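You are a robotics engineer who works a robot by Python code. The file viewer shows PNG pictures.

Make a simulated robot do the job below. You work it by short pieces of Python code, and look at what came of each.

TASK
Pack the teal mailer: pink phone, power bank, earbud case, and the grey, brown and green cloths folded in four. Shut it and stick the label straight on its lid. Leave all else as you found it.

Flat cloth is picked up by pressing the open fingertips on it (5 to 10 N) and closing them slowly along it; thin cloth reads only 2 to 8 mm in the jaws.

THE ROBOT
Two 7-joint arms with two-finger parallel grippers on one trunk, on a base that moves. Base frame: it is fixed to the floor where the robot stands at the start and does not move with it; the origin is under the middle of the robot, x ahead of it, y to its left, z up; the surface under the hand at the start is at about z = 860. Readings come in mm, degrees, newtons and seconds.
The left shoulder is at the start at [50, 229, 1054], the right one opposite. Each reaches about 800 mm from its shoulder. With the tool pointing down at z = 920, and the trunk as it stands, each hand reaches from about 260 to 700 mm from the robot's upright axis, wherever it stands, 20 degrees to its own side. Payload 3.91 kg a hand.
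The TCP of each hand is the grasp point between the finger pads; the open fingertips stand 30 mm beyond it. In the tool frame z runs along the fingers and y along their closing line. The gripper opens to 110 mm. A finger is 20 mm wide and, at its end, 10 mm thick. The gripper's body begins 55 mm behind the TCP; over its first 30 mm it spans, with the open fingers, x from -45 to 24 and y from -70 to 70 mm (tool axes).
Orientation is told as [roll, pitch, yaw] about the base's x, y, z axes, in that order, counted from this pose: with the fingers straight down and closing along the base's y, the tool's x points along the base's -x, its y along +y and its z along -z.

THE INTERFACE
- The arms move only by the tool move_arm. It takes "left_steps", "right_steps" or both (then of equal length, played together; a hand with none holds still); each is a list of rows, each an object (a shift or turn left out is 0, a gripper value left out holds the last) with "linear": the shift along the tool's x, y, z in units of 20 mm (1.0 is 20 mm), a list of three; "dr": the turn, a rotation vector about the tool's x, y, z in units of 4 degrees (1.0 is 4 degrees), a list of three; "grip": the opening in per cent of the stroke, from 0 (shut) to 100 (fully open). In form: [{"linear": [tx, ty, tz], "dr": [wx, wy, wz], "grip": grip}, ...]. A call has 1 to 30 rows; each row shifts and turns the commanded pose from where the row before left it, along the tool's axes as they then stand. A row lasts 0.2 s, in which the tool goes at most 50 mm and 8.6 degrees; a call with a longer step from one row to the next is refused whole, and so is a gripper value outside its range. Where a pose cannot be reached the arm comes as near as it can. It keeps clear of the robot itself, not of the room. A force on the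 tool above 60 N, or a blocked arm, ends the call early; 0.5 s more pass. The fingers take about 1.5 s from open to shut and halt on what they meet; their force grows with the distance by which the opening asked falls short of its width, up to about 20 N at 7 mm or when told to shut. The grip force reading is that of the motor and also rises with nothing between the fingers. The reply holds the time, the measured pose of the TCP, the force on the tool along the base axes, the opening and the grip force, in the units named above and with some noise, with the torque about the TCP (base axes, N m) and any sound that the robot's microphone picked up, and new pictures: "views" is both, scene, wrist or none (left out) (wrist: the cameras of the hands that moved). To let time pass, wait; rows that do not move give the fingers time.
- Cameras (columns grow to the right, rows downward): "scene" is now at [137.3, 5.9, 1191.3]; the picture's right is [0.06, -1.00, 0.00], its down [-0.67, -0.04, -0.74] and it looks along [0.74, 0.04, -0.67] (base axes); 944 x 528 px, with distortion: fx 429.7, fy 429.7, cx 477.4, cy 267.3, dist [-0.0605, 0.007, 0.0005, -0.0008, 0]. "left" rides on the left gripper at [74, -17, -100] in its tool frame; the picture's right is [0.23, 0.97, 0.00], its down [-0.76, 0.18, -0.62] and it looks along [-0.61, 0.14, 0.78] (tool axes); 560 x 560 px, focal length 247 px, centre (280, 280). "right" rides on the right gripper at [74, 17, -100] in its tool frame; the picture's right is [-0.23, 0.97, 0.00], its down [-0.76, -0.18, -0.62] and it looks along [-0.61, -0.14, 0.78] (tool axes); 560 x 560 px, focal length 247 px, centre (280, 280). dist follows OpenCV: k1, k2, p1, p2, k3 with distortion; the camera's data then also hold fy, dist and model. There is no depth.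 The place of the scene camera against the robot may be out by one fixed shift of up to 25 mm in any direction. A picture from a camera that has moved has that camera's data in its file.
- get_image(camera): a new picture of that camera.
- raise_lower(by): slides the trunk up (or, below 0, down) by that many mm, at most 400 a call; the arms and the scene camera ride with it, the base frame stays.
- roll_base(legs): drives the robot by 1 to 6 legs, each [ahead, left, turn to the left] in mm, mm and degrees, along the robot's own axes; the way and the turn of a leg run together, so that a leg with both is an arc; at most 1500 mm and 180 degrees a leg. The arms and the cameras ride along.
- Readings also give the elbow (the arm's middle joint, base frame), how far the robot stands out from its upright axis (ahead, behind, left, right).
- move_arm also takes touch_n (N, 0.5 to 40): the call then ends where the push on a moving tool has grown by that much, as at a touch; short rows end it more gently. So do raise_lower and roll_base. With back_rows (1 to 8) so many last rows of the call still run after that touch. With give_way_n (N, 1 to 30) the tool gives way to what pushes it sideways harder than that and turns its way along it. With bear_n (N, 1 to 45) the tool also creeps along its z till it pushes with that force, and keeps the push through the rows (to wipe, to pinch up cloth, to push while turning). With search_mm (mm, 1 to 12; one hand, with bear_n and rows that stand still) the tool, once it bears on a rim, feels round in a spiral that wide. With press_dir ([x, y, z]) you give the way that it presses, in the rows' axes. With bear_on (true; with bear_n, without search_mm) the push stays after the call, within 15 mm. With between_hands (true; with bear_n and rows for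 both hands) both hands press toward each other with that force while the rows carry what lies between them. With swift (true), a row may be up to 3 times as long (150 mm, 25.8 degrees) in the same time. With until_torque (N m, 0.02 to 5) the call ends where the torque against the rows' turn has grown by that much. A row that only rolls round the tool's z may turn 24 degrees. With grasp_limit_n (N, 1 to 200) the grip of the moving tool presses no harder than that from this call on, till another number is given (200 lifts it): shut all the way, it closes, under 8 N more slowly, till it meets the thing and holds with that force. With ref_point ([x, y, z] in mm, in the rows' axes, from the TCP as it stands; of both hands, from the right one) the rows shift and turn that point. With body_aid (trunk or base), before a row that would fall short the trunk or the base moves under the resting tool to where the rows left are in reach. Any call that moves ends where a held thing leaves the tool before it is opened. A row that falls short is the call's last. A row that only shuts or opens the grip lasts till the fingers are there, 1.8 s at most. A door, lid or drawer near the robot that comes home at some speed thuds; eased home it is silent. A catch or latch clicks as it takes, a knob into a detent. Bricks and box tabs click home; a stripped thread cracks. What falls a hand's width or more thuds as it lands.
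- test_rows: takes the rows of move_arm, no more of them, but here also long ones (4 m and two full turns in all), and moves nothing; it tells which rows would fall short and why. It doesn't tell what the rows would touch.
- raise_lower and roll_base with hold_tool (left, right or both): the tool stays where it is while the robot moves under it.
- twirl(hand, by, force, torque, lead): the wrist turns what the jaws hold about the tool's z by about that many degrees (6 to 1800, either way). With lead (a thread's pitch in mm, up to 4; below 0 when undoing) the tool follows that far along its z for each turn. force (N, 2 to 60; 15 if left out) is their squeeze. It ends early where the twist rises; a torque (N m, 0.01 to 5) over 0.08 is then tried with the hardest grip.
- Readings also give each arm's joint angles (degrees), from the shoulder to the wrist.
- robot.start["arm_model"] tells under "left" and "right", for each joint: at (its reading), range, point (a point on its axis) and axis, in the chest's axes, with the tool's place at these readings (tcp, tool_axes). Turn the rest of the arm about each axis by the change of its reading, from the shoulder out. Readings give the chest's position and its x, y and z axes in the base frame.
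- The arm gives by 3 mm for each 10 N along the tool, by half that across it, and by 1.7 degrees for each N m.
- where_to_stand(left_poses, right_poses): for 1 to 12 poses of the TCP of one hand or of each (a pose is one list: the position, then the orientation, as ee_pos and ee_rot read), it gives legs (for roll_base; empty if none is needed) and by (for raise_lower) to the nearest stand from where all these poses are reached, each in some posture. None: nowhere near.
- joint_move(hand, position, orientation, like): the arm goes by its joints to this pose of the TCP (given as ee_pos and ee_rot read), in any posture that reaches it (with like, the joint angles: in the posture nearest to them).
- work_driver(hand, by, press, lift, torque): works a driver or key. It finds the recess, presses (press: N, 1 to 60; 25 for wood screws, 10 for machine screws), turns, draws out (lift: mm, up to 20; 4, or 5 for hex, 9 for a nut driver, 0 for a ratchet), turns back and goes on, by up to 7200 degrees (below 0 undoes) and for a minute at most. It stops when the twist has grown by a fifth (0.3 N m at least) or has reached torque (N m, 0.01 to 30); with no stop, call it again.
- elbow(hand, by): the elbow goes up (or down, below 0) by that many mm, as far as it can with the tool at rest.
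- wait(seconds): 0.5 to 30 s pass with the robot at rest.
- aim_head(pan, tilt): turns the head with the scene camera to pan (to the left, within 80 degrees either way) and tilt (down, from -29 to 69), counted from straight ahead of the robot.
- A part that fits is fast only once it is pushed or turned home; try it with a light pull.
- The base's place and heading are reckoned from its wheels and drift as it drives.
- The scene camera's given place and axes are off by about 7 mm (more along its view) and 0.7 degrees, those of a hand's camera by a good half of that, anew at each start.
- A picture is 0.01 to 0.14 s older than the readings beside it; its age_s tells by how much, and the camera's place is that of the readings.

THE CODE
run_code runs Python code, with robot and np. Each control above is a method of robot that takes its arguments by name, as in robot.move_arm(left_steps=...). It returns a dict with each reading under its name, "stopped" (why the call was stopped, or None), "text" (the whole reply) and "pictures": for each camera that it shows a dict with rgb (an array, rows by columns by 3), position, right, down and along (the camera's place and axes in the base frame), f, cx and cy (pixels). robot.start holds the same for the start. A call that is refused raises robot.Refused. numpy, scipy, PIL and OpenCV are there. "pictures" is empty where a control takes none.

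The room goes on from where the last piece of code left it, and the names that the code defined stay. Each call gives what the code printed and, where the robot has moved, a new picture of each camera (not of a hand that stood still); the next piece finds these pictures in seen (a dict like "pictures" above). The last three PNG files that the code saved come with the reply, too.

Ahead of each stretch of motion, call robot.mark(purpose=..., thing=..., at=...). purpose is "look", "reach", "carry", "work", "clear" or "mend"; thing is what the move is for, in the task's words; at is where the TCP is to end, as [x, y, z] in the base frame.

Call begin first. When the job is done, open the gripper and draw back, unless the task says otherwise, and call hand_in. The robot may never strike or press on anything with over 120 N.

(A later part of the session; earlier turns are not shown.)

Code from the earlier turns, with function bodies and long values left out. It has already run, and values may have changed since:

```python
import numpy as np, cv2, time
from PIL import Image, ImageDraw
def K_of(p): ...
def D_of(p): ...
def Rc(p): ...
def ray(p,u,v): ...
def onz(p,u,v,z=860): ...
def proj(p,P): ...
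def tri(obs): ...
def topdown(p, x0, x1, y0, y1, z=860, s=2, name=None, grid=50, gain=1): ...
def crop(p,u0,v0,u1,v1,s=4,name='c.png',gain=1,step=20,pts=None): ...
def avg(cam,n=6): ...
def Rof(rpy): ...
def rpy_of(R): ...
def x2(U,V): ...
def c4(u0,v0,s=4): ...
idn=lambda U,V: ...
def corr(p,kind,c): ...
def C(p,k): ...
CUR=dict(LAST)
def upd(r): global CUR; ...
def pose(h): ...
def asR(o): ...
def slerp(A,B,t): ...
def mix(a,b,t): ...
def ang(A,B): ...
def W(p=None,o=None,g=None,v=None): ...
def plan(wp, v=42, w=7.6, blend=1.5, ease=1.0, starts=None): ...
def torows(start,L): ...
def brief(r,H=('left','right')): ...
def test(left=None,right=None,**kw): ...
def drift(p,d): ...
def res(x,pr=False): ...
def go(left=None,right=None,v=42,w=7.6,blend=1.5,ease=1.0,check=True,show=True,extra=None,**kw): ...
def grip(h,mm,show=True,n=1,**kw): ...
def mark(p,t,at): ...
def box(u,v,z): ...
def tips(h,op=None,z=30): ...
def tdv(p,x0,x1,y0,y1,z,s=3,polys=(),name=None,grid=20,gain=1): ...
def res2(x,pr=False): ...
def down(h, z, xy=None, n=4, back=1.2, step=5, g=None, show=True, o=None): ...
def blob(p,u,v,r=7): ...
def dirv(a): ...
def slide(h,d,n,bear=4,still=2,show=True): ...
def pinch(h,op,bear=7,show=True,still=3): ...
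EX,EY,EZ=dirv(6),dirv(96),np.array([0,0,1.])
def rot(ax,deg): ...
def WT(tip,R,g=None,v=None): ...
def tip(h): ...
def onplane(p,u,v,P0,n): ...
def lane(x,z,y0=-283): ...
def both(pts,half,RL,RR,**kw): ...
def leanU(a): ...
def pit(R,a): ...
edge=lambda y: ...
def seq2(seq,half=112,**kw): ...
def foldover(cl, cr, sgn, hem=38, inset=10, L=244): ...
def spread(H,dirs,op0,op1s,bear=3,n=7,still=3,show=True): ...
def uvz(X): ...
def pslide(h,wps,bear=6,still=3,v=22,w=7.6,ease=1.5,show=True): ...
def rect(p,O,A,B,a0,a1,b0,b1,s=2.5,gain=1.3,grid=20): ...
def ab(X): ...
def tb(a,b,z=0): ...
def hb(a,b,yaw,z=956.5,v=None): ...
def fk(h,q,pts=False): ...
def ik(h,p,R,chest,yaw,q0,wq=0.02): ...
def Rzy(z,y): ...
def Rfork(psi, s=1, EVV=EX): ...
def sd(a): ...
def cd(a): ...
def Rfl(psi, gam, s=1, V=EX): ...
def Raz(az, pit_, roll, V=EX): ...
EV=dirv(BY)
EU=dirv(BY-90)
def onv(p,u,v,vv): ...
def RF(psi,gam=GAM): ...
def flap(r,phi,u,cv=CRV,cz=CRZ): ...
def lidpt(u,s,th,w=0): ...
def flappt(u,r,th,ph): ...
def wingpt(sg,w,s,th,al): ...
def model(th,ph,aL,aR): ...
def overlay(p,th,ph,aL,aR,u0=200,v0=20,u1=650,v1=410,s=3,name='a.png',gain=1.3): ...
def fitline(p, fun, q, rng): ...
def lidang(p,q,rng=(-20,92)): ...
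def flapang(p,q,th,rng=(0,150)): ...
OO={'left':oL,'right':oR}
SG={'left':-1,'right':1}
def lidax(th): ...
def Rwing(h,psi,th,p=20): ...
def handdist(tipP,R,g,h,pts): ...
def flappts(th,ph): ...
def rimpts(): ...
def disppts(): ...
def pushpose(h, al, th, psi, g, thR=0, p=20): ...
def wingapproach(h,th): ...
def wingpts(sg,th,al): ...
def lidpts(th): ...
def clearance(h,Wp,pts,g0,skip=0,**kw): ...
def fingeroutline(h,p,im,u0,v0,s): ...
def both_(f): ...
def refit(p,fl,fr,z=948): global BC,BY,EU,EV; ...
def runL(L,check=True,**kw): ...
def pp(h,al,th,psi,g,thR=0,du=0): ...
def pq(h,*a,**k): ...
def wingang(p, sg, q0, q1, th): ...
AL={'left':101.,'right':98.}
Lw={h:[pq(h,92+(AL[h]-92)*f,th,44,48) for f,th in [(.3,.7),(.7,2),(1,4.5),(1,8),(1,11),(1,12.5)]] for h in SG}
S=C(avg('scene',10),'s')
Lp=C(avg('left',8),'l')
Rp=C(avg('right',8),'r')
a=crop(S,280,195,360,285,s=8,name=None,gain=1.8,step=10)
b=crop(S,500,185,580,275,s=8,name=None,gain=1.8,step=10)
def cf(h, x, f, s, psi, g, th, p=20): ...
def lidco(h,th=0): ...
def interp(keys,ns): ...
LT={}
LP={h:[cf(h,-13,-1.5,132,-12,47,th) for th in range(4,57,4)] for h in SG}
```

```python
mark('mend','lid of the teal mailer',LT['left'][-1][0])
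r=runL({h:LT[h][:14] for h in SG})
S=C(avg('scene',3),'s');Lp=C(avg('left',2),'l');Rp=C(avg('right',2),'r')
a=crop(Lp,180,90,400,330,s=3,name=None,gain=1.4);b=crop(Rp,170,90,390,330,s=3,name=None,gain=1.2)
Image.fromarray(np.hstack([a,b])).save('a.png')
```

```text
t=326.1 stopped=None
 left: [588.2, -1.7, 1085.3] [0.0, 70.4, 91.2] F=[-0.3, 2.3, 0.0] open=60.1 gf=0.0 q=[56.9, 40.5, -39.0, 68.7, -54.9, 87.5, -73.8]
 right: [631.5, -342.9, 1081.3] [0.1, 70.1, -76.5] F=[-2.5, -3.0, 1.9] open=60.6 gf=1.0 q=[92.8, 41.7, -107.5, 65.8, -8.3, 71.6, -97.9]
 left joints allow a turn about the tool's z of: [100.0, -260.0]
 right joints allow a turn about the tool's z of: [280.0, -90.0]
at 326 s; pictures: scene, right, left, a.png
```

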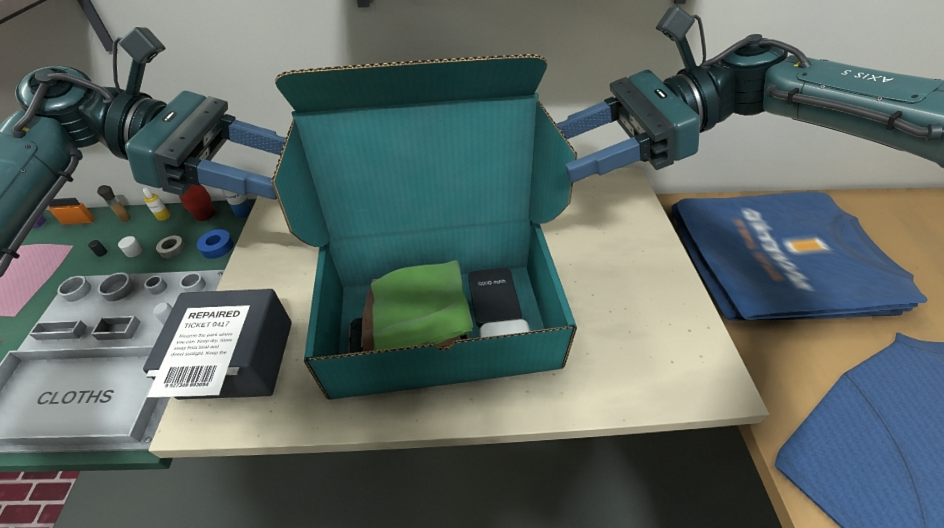

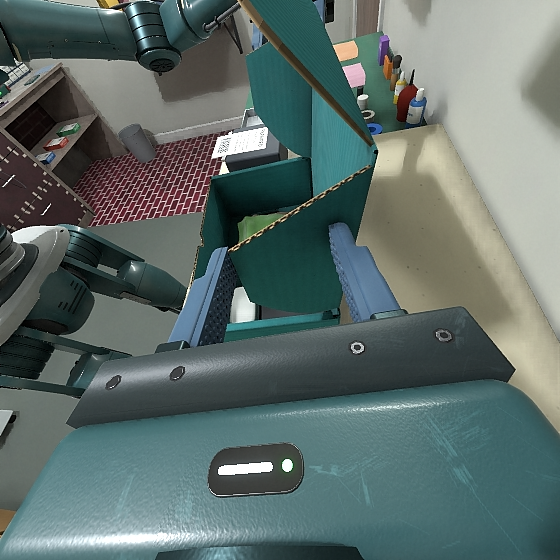

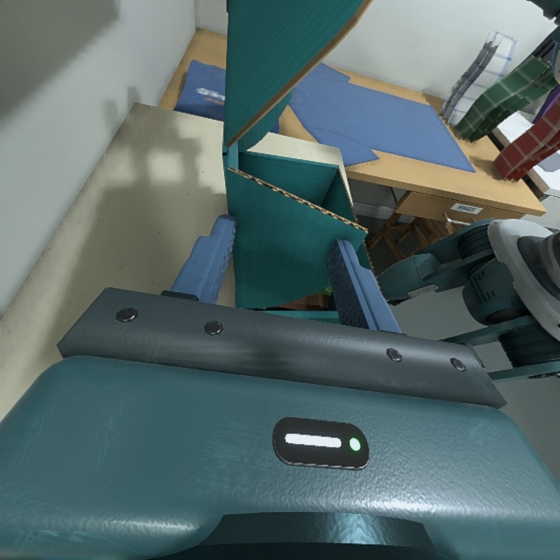

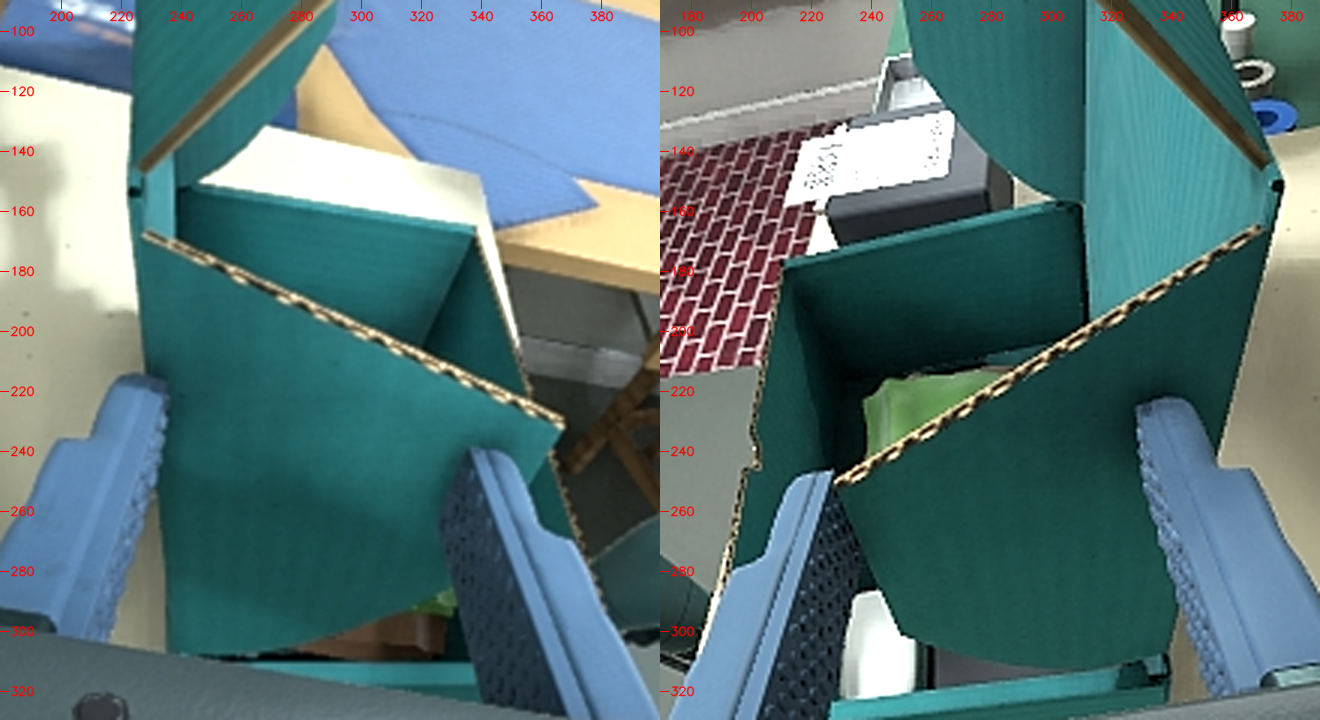

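```python
S=C(avg('scene',8),'s')
ims=[crop(S,290,335,350,410,s=8,name=None,gain=1.5,step=10),crop(S,540,305,600,380,s=8,name=None,gain=1.5,step=10)]
Image.fromarray(np.hstack(ims)).save('a.png')
a=crop(S,255,95,345,260,s=6,name=None,gain=1.5,step=10);b=crop(S,510,80,600,245,s=6,name=None,gain=1.5,step=10)
Image.fromarray(np.hstack([a,b])).save('b.png')
```

```text
at 326 s; pictures: a.png, b.png
```

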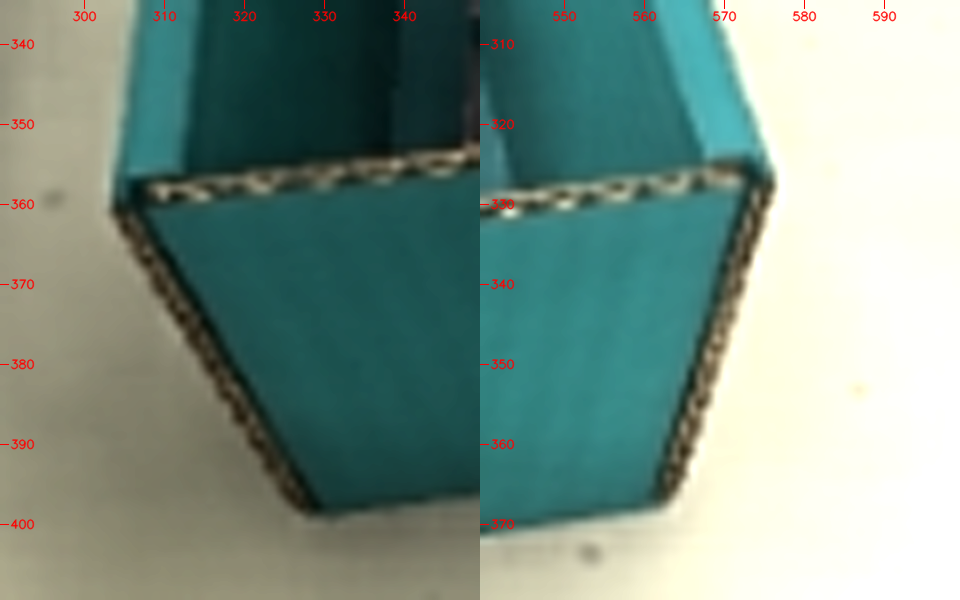

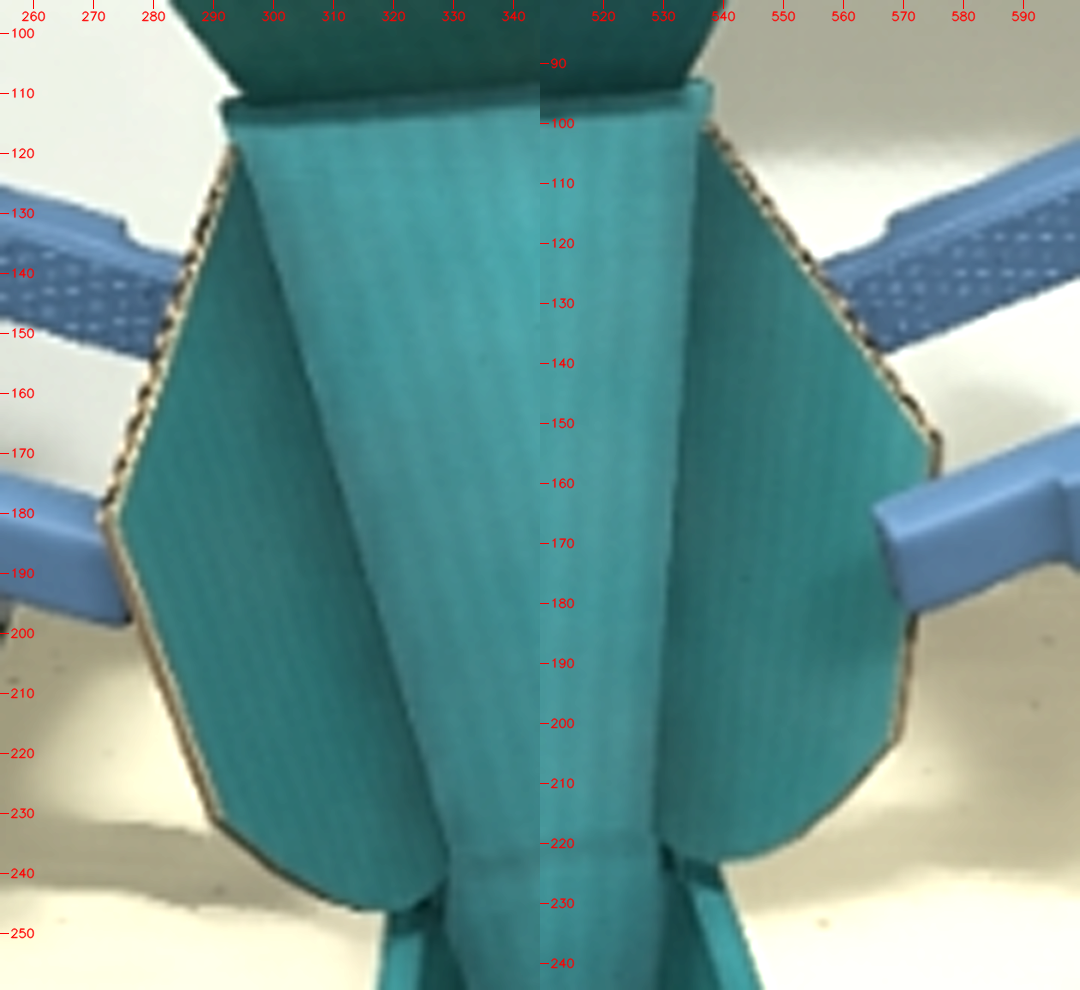

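```python
refit(S,(303.3,360.3),(576.3,327))
th=lidang(S,(414,102))[1];print(th,lidang(S,(291.5,111)),lidang(S,(538,92.5)))
print(wingang(S,-1,(293.5,118.5),(272.5,180),th),wingang(S,1,(537.5,100),(576,153),th))
for h in SG: print(h,lidco(h,th))
overlay(S,th,48,80,68)
```

```text
box 10.91 [ 543.5 -184.5    0. ] 289.2
-8.75 (np.float64(0.47), np.float64(-8.25)) (np.float64(0.55), np.float64(-8.75))
(array([-1. , -0.6]), (np.float64(1.47), np.float64(81.5))) (array([ 0.3, -1.1]), (np.float64(1.58), np.float64(75.0)))
left [  1.6   3.6 132.4]
right [  7.8  20.2 129.9]
at 326 s; pictures: a.png
```

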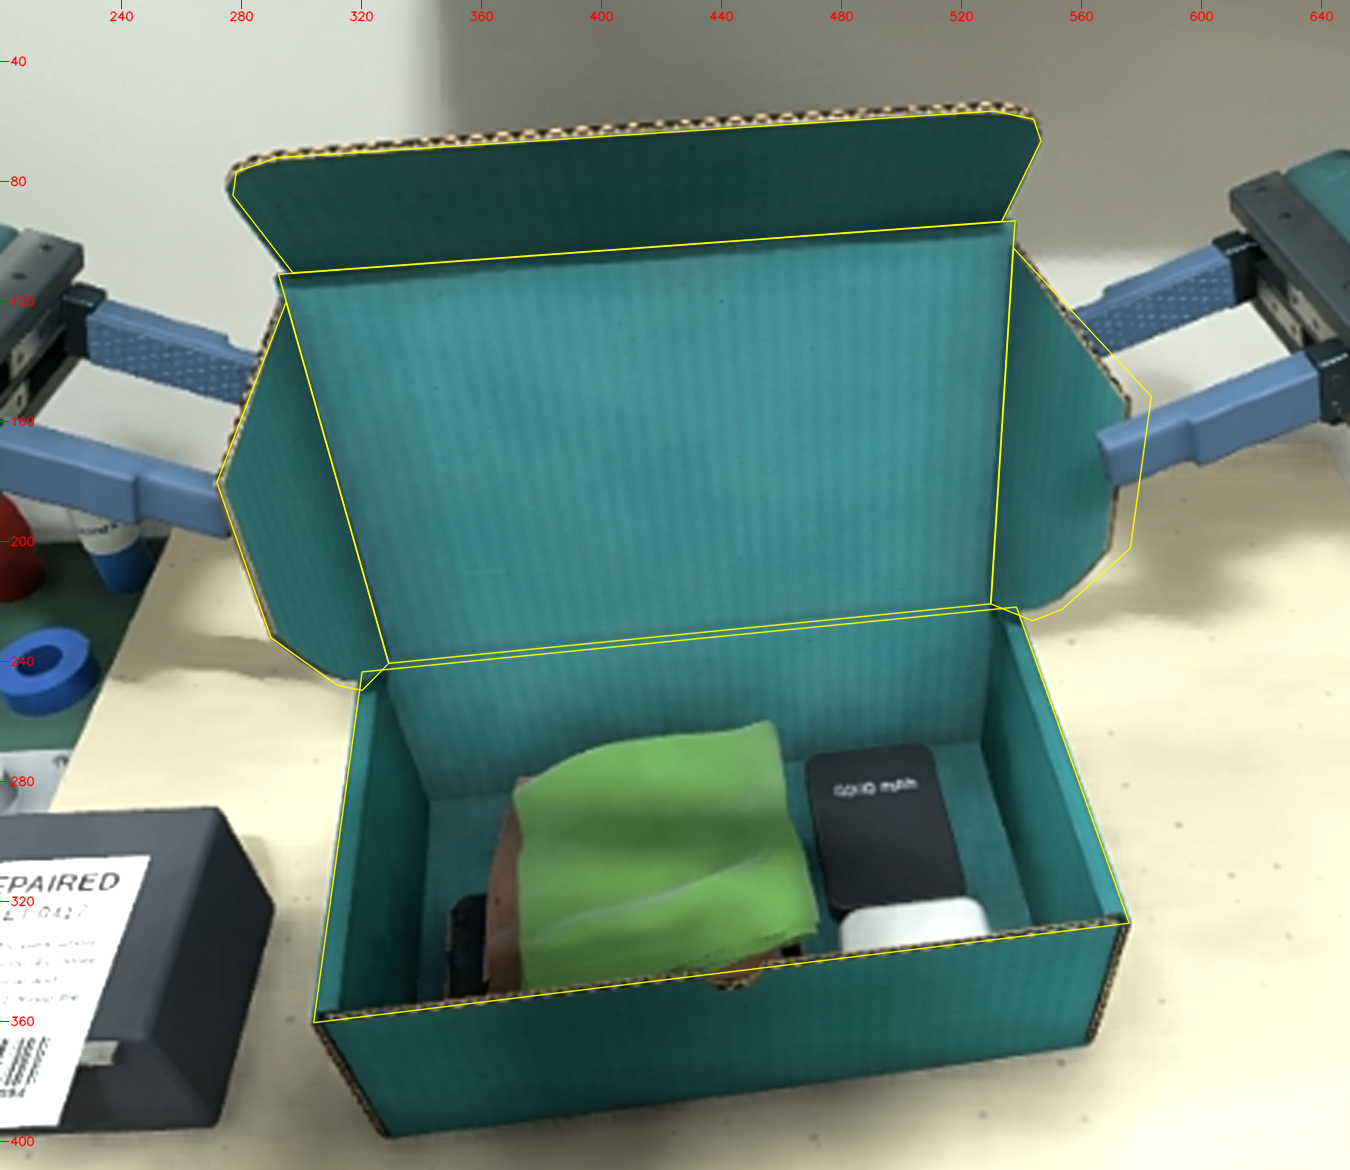

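```python
P,R=pose('right');g=CUR['right_opening'];Sx_,Wd=lidax(th);yo=R[:,1]*np.sign(-R[:,1]@Wd)
piv=P+30*R[:,2]+10*R[:,0]+g/2*yo
L1_=[]
for a in (3,8,13,17,18):
    Q=rot(EZ,a);L1_.append((piv+Q@(P-piv),Q@R,None))
print(ab(L1_[-1][0]-190*L1_[-1][1][:,2]))
mark('mend','lid wing of the teal mailer',L1_[-1][0])
r=runL({'right':L1_})
time.sleep(.5)
S=C(avg('scene',5),'s');Lp=C(avg('left',2),'l');Rp=C(avg('right',2),'r')
a=crop(Lp,180,90,400,330,s=3,name=None,gain=1.4);b=crop(Rp,170,90,390,330,s=3,name=None,gain=1.2)
Image.fromarray(np.hstack([a,b])).save('a.png')
overlay(S,-3,48,78,70,name='b.png')
```

```text
[ 310.6 -666.9 1146. ]
t=327.4 stopped=None
 right: [646.0, -347.7, 1080.7] [-0.5, 69.9, -59.1] F=[-1.1, -2.9, 0.9] open=60.6 gf=0.7 q=[88.4, 23.3, -105.8, 31.5, -10.2, 103.6, -105.7]
 right joints allow a turn about the tool's z of: [280.0, -70.0]
at 327 s; pictures: scene, right, a.png, b.png
```

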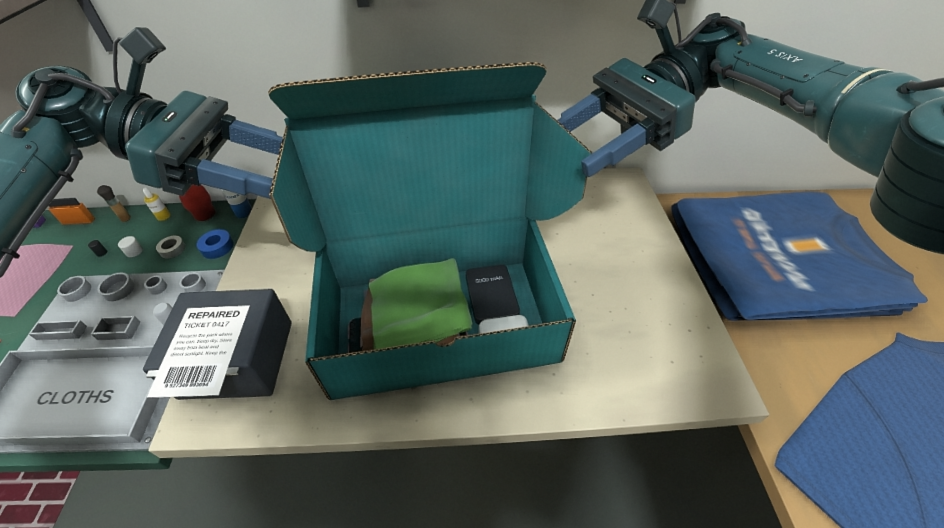

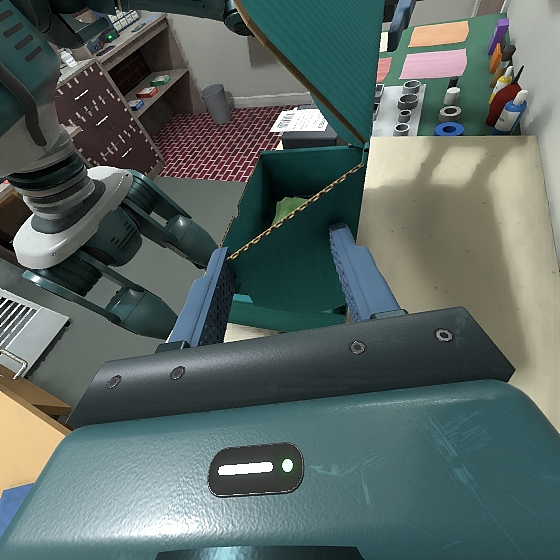

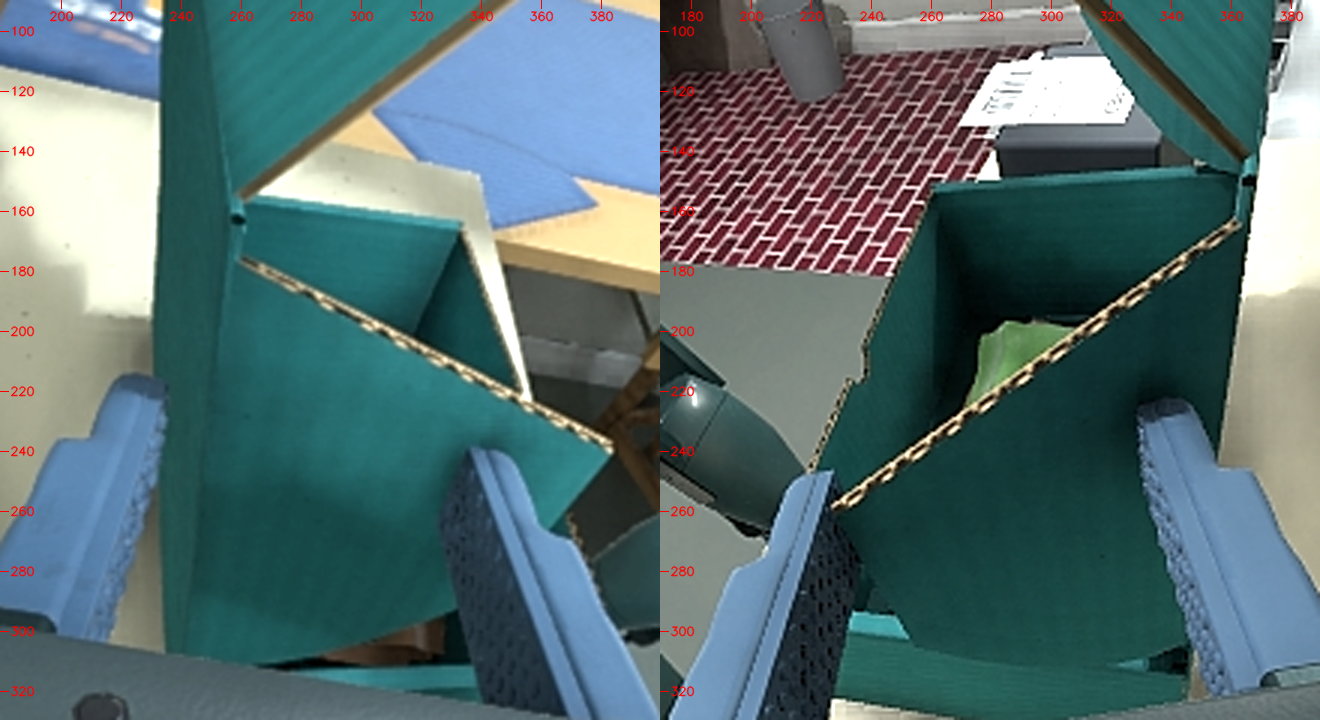

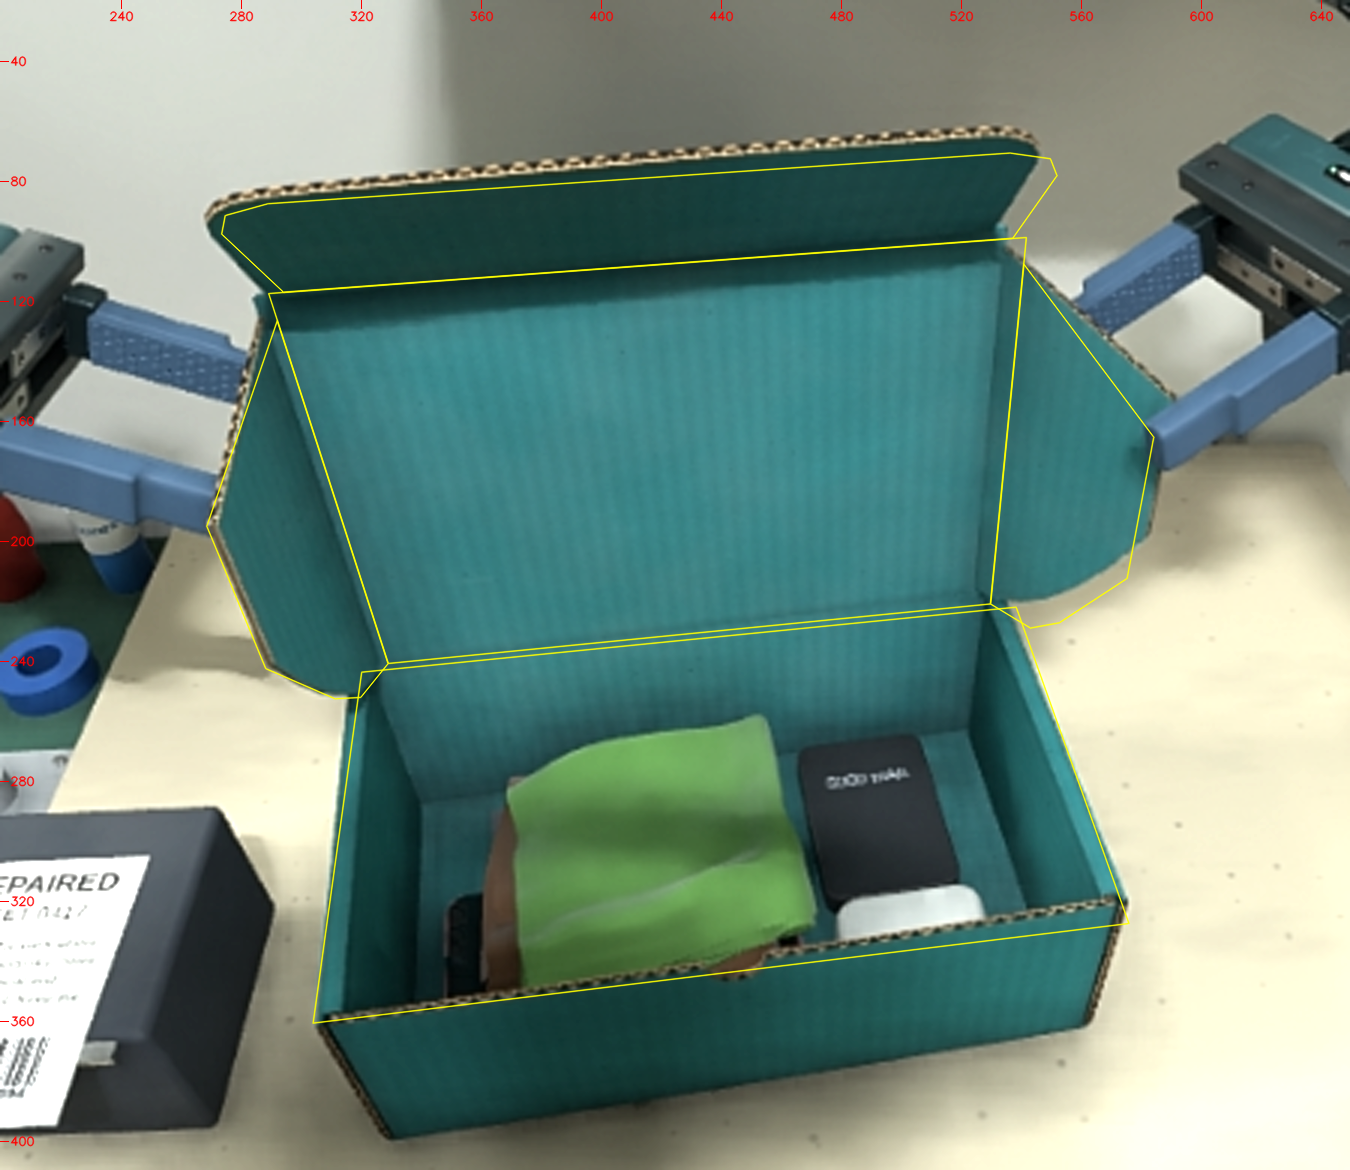

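```python
refit(S,(303.7,360.3),(576,320.3))
th=lidang(S,(410,107))[1];print(th,lidang(S,(284,118.5)),lidang(S,(535,95)))
print(wingang(S,-1,(286.5,126),(270,193),th),wingang(S,1,(535,102.5),(590,151),th))
for h in SG: print(h,lidco(h,th),lidco(h,-1))
P,R=pose('right');tp=tip('right')
def Wc(h,*a,v=None):
    p,R,g=cf(h,*a);return W(p,R,g,v)
WR=[W(P-28*R[:,2]-3*EV,rot(EZ,-6)@R,64,v=14),Wc('right',66,4,131,0,60,-1),Wc('right',58,-19,131,0,60,-1),Wc('right',38,-21,131,-3,60,-1),Wc('right',10,-19,131,-6,60,-1,v=14)]
print(test(right=WR+[Wc('right',-13,-16,132,-12,58,-1)],v=20)['text'])
print(clearance('right',WR,wingpts(1,-1,50),60,v=20,blend=.6))
```

```text
box 12.6 [ 547.6 -182.7    0. ] 291.2
-2.5 (np.float64(0.79), np.float64(-2.0)) (np.float64(0.01), np.float64(-3.25))
(array([-1.2, -0.1]), (np.float64(0.09), np.float64(80.75))) (array([-0.8, -1.2]), (np.float64(0.09), np.float64(56.0)))
left [ -2.7 -10.3 131.8] [ -2.7 -13.8 131.5]
right [ 11.4  12.7 130.2] [ 11.4   9.3 130.5]
every row is in reach
[0.0, 0.0, 5.3, 10.5, 9.0, 7.5, 0.0, 0.0, 0.0]
at 327 s; pictures: scene
```

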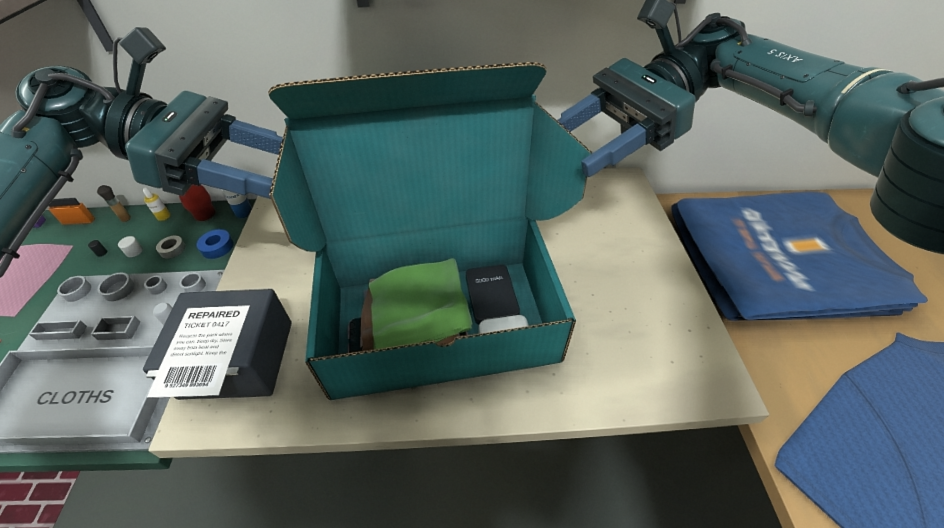

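```python
WR=[W(P-28*R[:,2]-3*EV,rot(EZ,-6)@R,64,v=14),Wc('right',73,4,131,0,60,-1),Wc('right',68,-21,131,0,60,-1),Wc('right',40,-23,131,-3,60,-1),Wc('right',3,-20,131,-7,60,-1,v=13)]
mark('mend','lid wing of the teal mailer',WR[-1]['p'])
r=go(right=WR,v=18,blend=.6)
S=C(avg('scene',6),'s');Lp=C(avg('left',2),'l');Rp=C(avg('right',2),'r')
a=crop(Lp,180,90,400,330,s=3,name=None,gain=1.4);b=crop(Rp,170,90,390,330,s=3,name=None,gain=1.2)
Image.fromarray(np.hstack([a,b])).save('a.png')
overlay(S,0,48,80,78,name='b.png')
```

```text
t=329.9 stopped=None
 right: [663.3, -330.0, 1081.4] [-3.7, 70.0, -73.9] F=[-1.3, -2.4, 1.1] open=59.8 gf=0.4 q=[89.5, 28.3, -105.4, 42.1, -8.4, 87.7, -99.2]
 right joints allow a turn about the tool's z of: [280.0, -80.0]
at 330 s; pictures: scene, right, a.png, b.png
```

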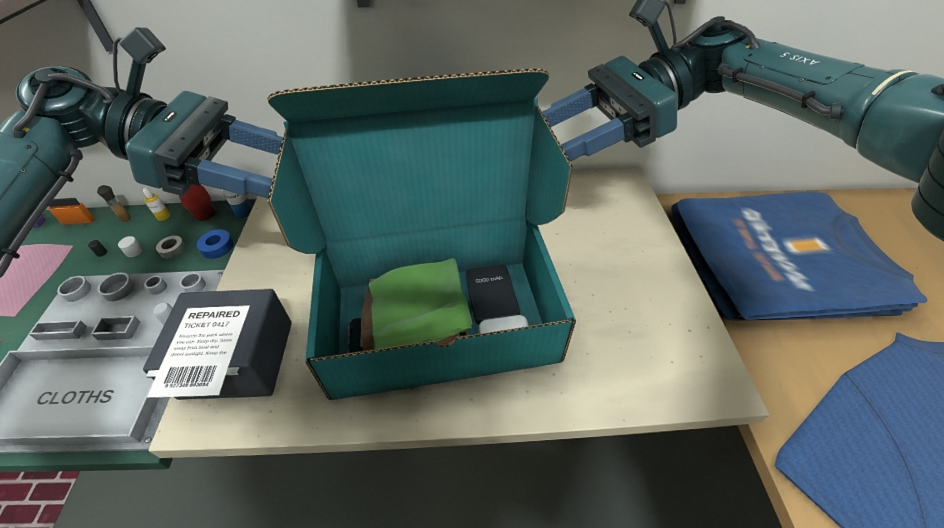

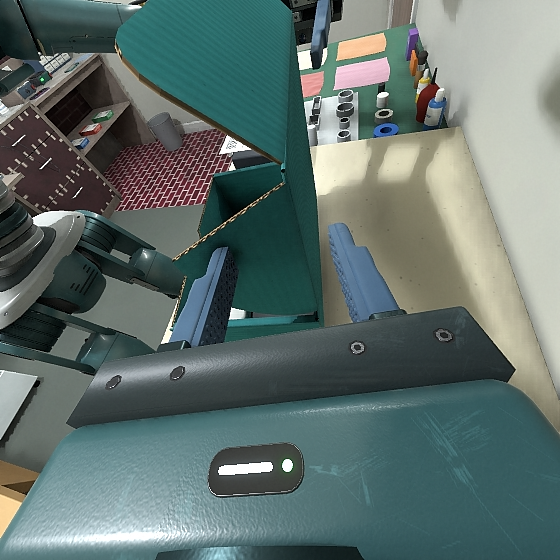

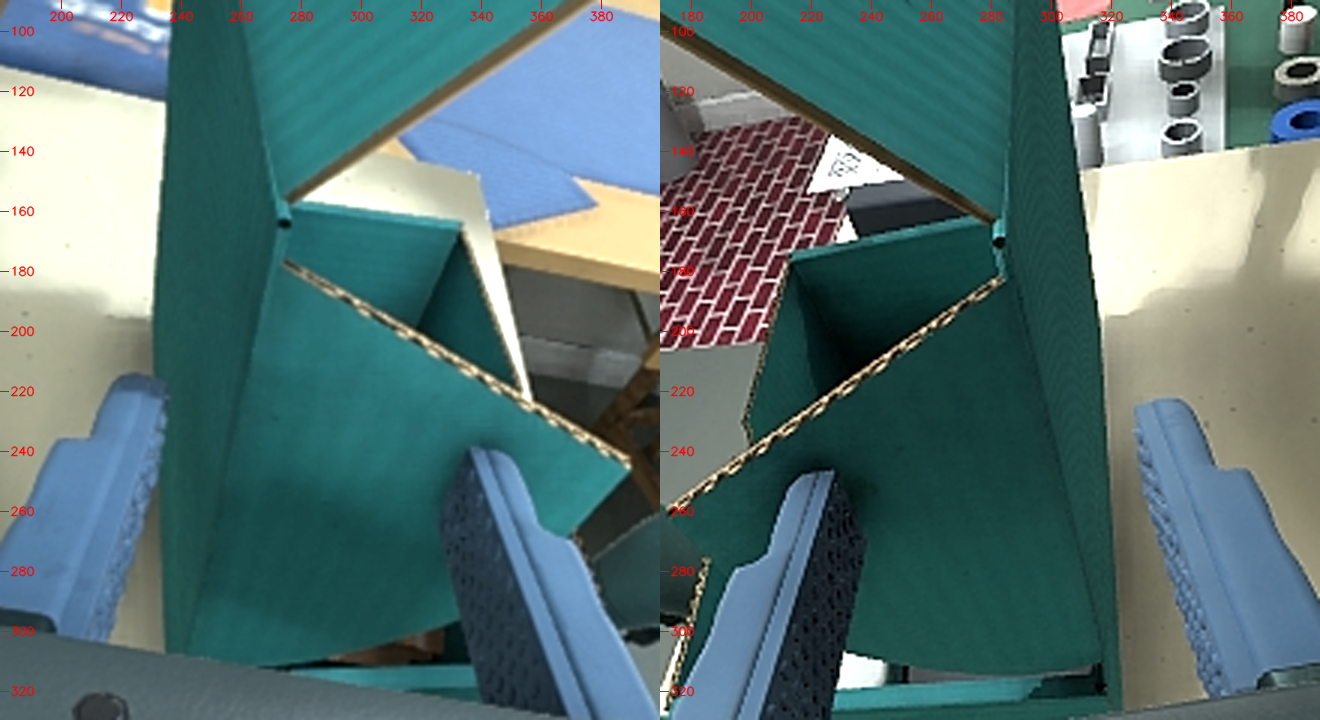

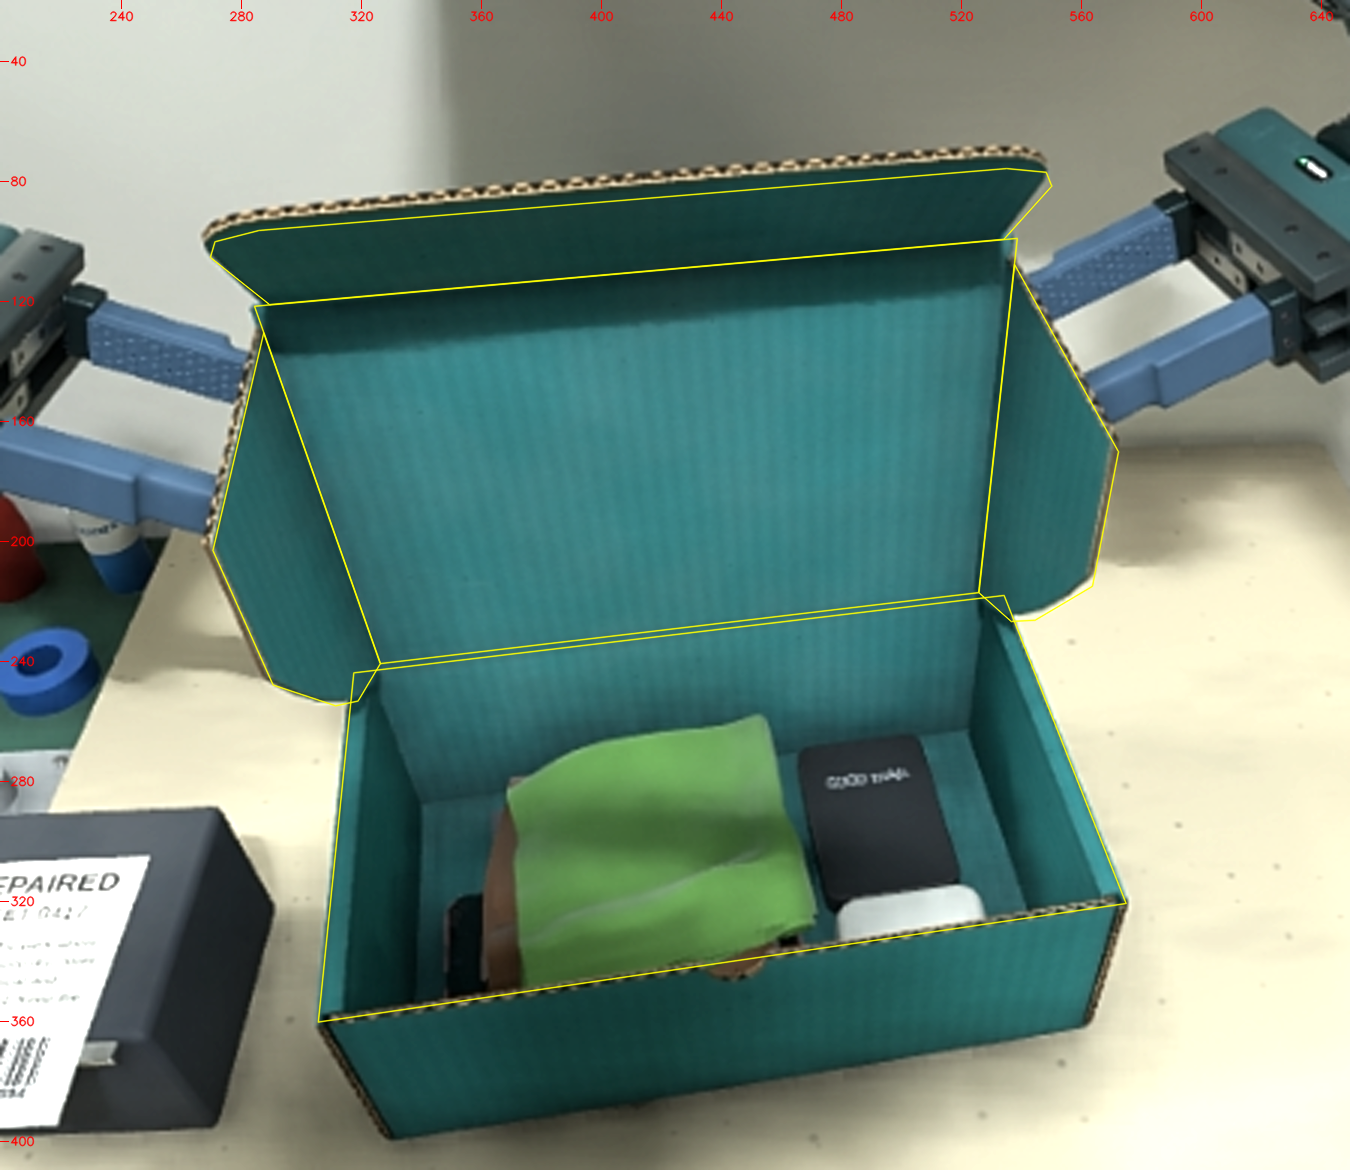

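```python
LT={}
for h in SG:
    x0,f0,s0=lidco(h,0);ps0=-11.4 if h=='left' else -7
    keys=[(x0,f0,s0,ps0,60),(-13.8,-14,132,-12,57),(-13.3,-3,132,-12,48)]
    LT[h]=[cf(h,*k,0) for k in interp(keys,[4,2])]+[cf(h,-13.3,-1.5,132,-12,48,t_) for t_ in (2,5,8,10)]
mark('work','lid of the teal mailer',LT['left'][-1][0])
r=runL(LT)
S=C(avg('scene',6),'s');Lp=C(avg('left',2),'l');Rp=C(avg('right',2),'r')
overlay(S,10,46,96,96,name='b.png')
```

```text
t=332.4 stopped=None
 left: [561.3, -19.4, 1081.6] [-23.8, 65.8, 68.3] F=[-0.3, 2.0, -0.4] open=48.6 gf=0.6 q=[51.0, 45.0, -37.0, 82.6, -57.4, 80.1, -77.2]
 right: [628.5, -323.0, 1077.3] [25.2, 65.9, -41.7] F=[0.7, -2.5, 1.6] open=48.1 gf=0.9 q=[91.6, 35.6, -105.7, 59.2, -11.3, 78.8, -109.5]
 left joints allow a turn about the tool's z of: [100.0, -270.0]
 right joints allow a turn about the tool's z of: [300.0, -70.0]
at 332 s; pictures: scene, right, left, b.png
```

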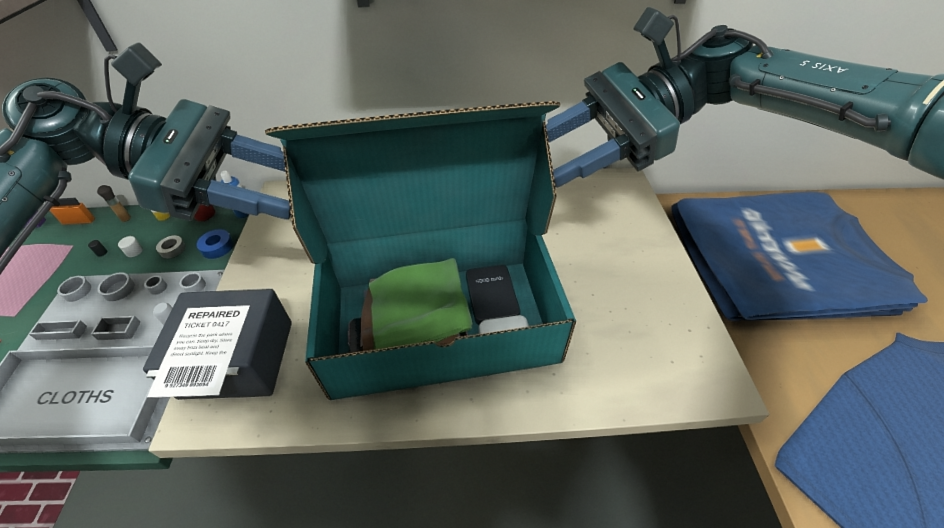

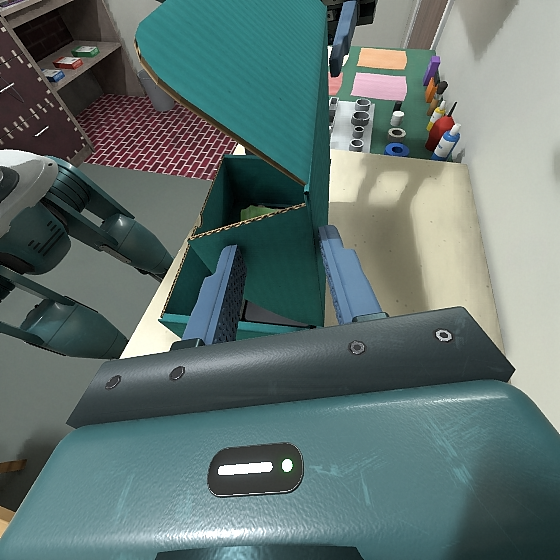

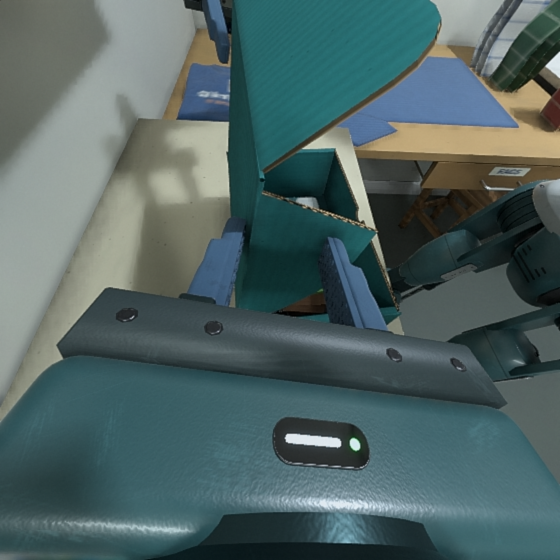

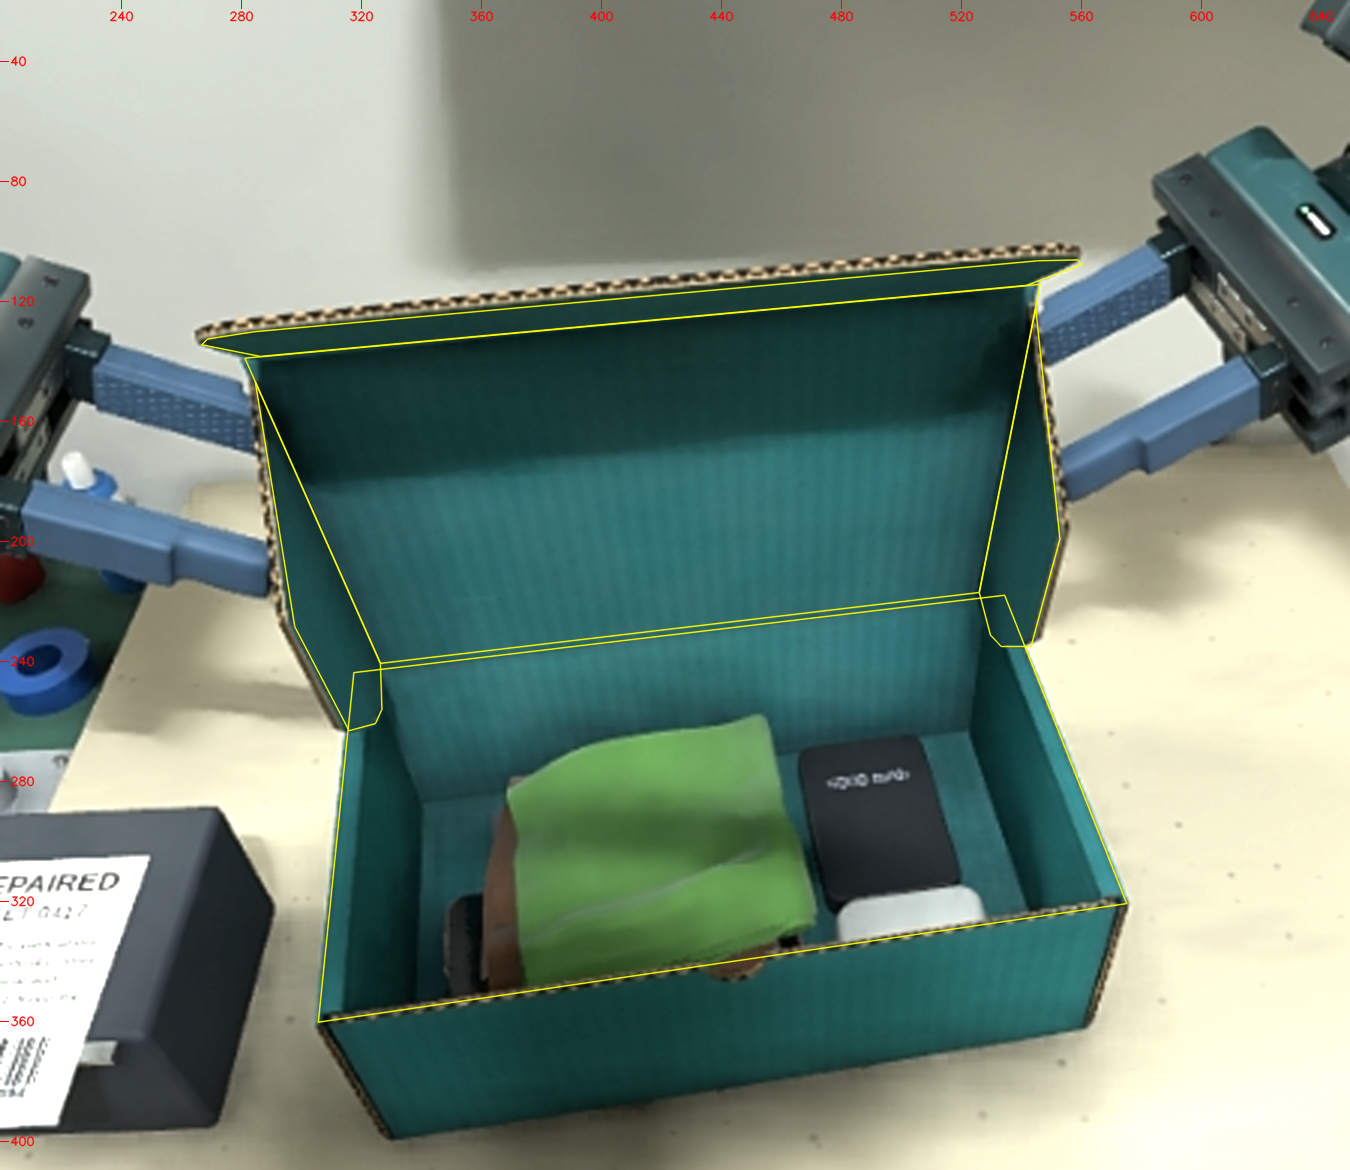

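```python
print(wingang(S,-1,(283,146),(293,227),10),wingang(S,1,(545,122),(555,197),10))
LT={h:[cf(h,x_,-1.5,132,-12,48,t_) for x_,t_ in ((-14.2,11.5),(-14.8,14.5),(-14.8,18.5),(-14.8,23),(-14.8,27.5),(-14.8,31.5),(-14.8,34))] for h in SG}
mark('work','lid of the teal mailer',LT['left'][-1][0])
r=runL(LT)
S=C(avg('scene',6),'s');Lp=C(avg('left',2),'l');Rp=C(avg('right',2),'r')
overlay(S,34,45,95,95,name='b.png')
```

```text
(array([-1.1,  0.1]), (np.float64(0.12), np.float64(94.0))) (array([0.3, 0.8]), (np.float64(0.04), np.float64(94.5)))
t=334.1 stopped=None
 left: [513.0, -32.6, 1055.3] [-54.5, 47.5, 42.5] F=[0.2, 1.5, 1.2] open=48.9 gf=1.0 q=[34.4, 54.1, -30.0, 104.0, -63.3, 63.1, -93.9]
 right: [579.2, -331.8, 1050.4] [54.4, 47.8, -17.1] F=[0.5, -2.0, 1.5] open=48.1 gf=1.1 q=[87.9, 50.9, -101.6, 85.5, -19.4, 57.7, -127.9]
 left joints allow a turn about the tool's z of: [80.0, -320.0]
 right joints allow a turn about the tool's z of: [320.0, -50.0]
at 334 s; pictures: scene, right, left, b.png
```

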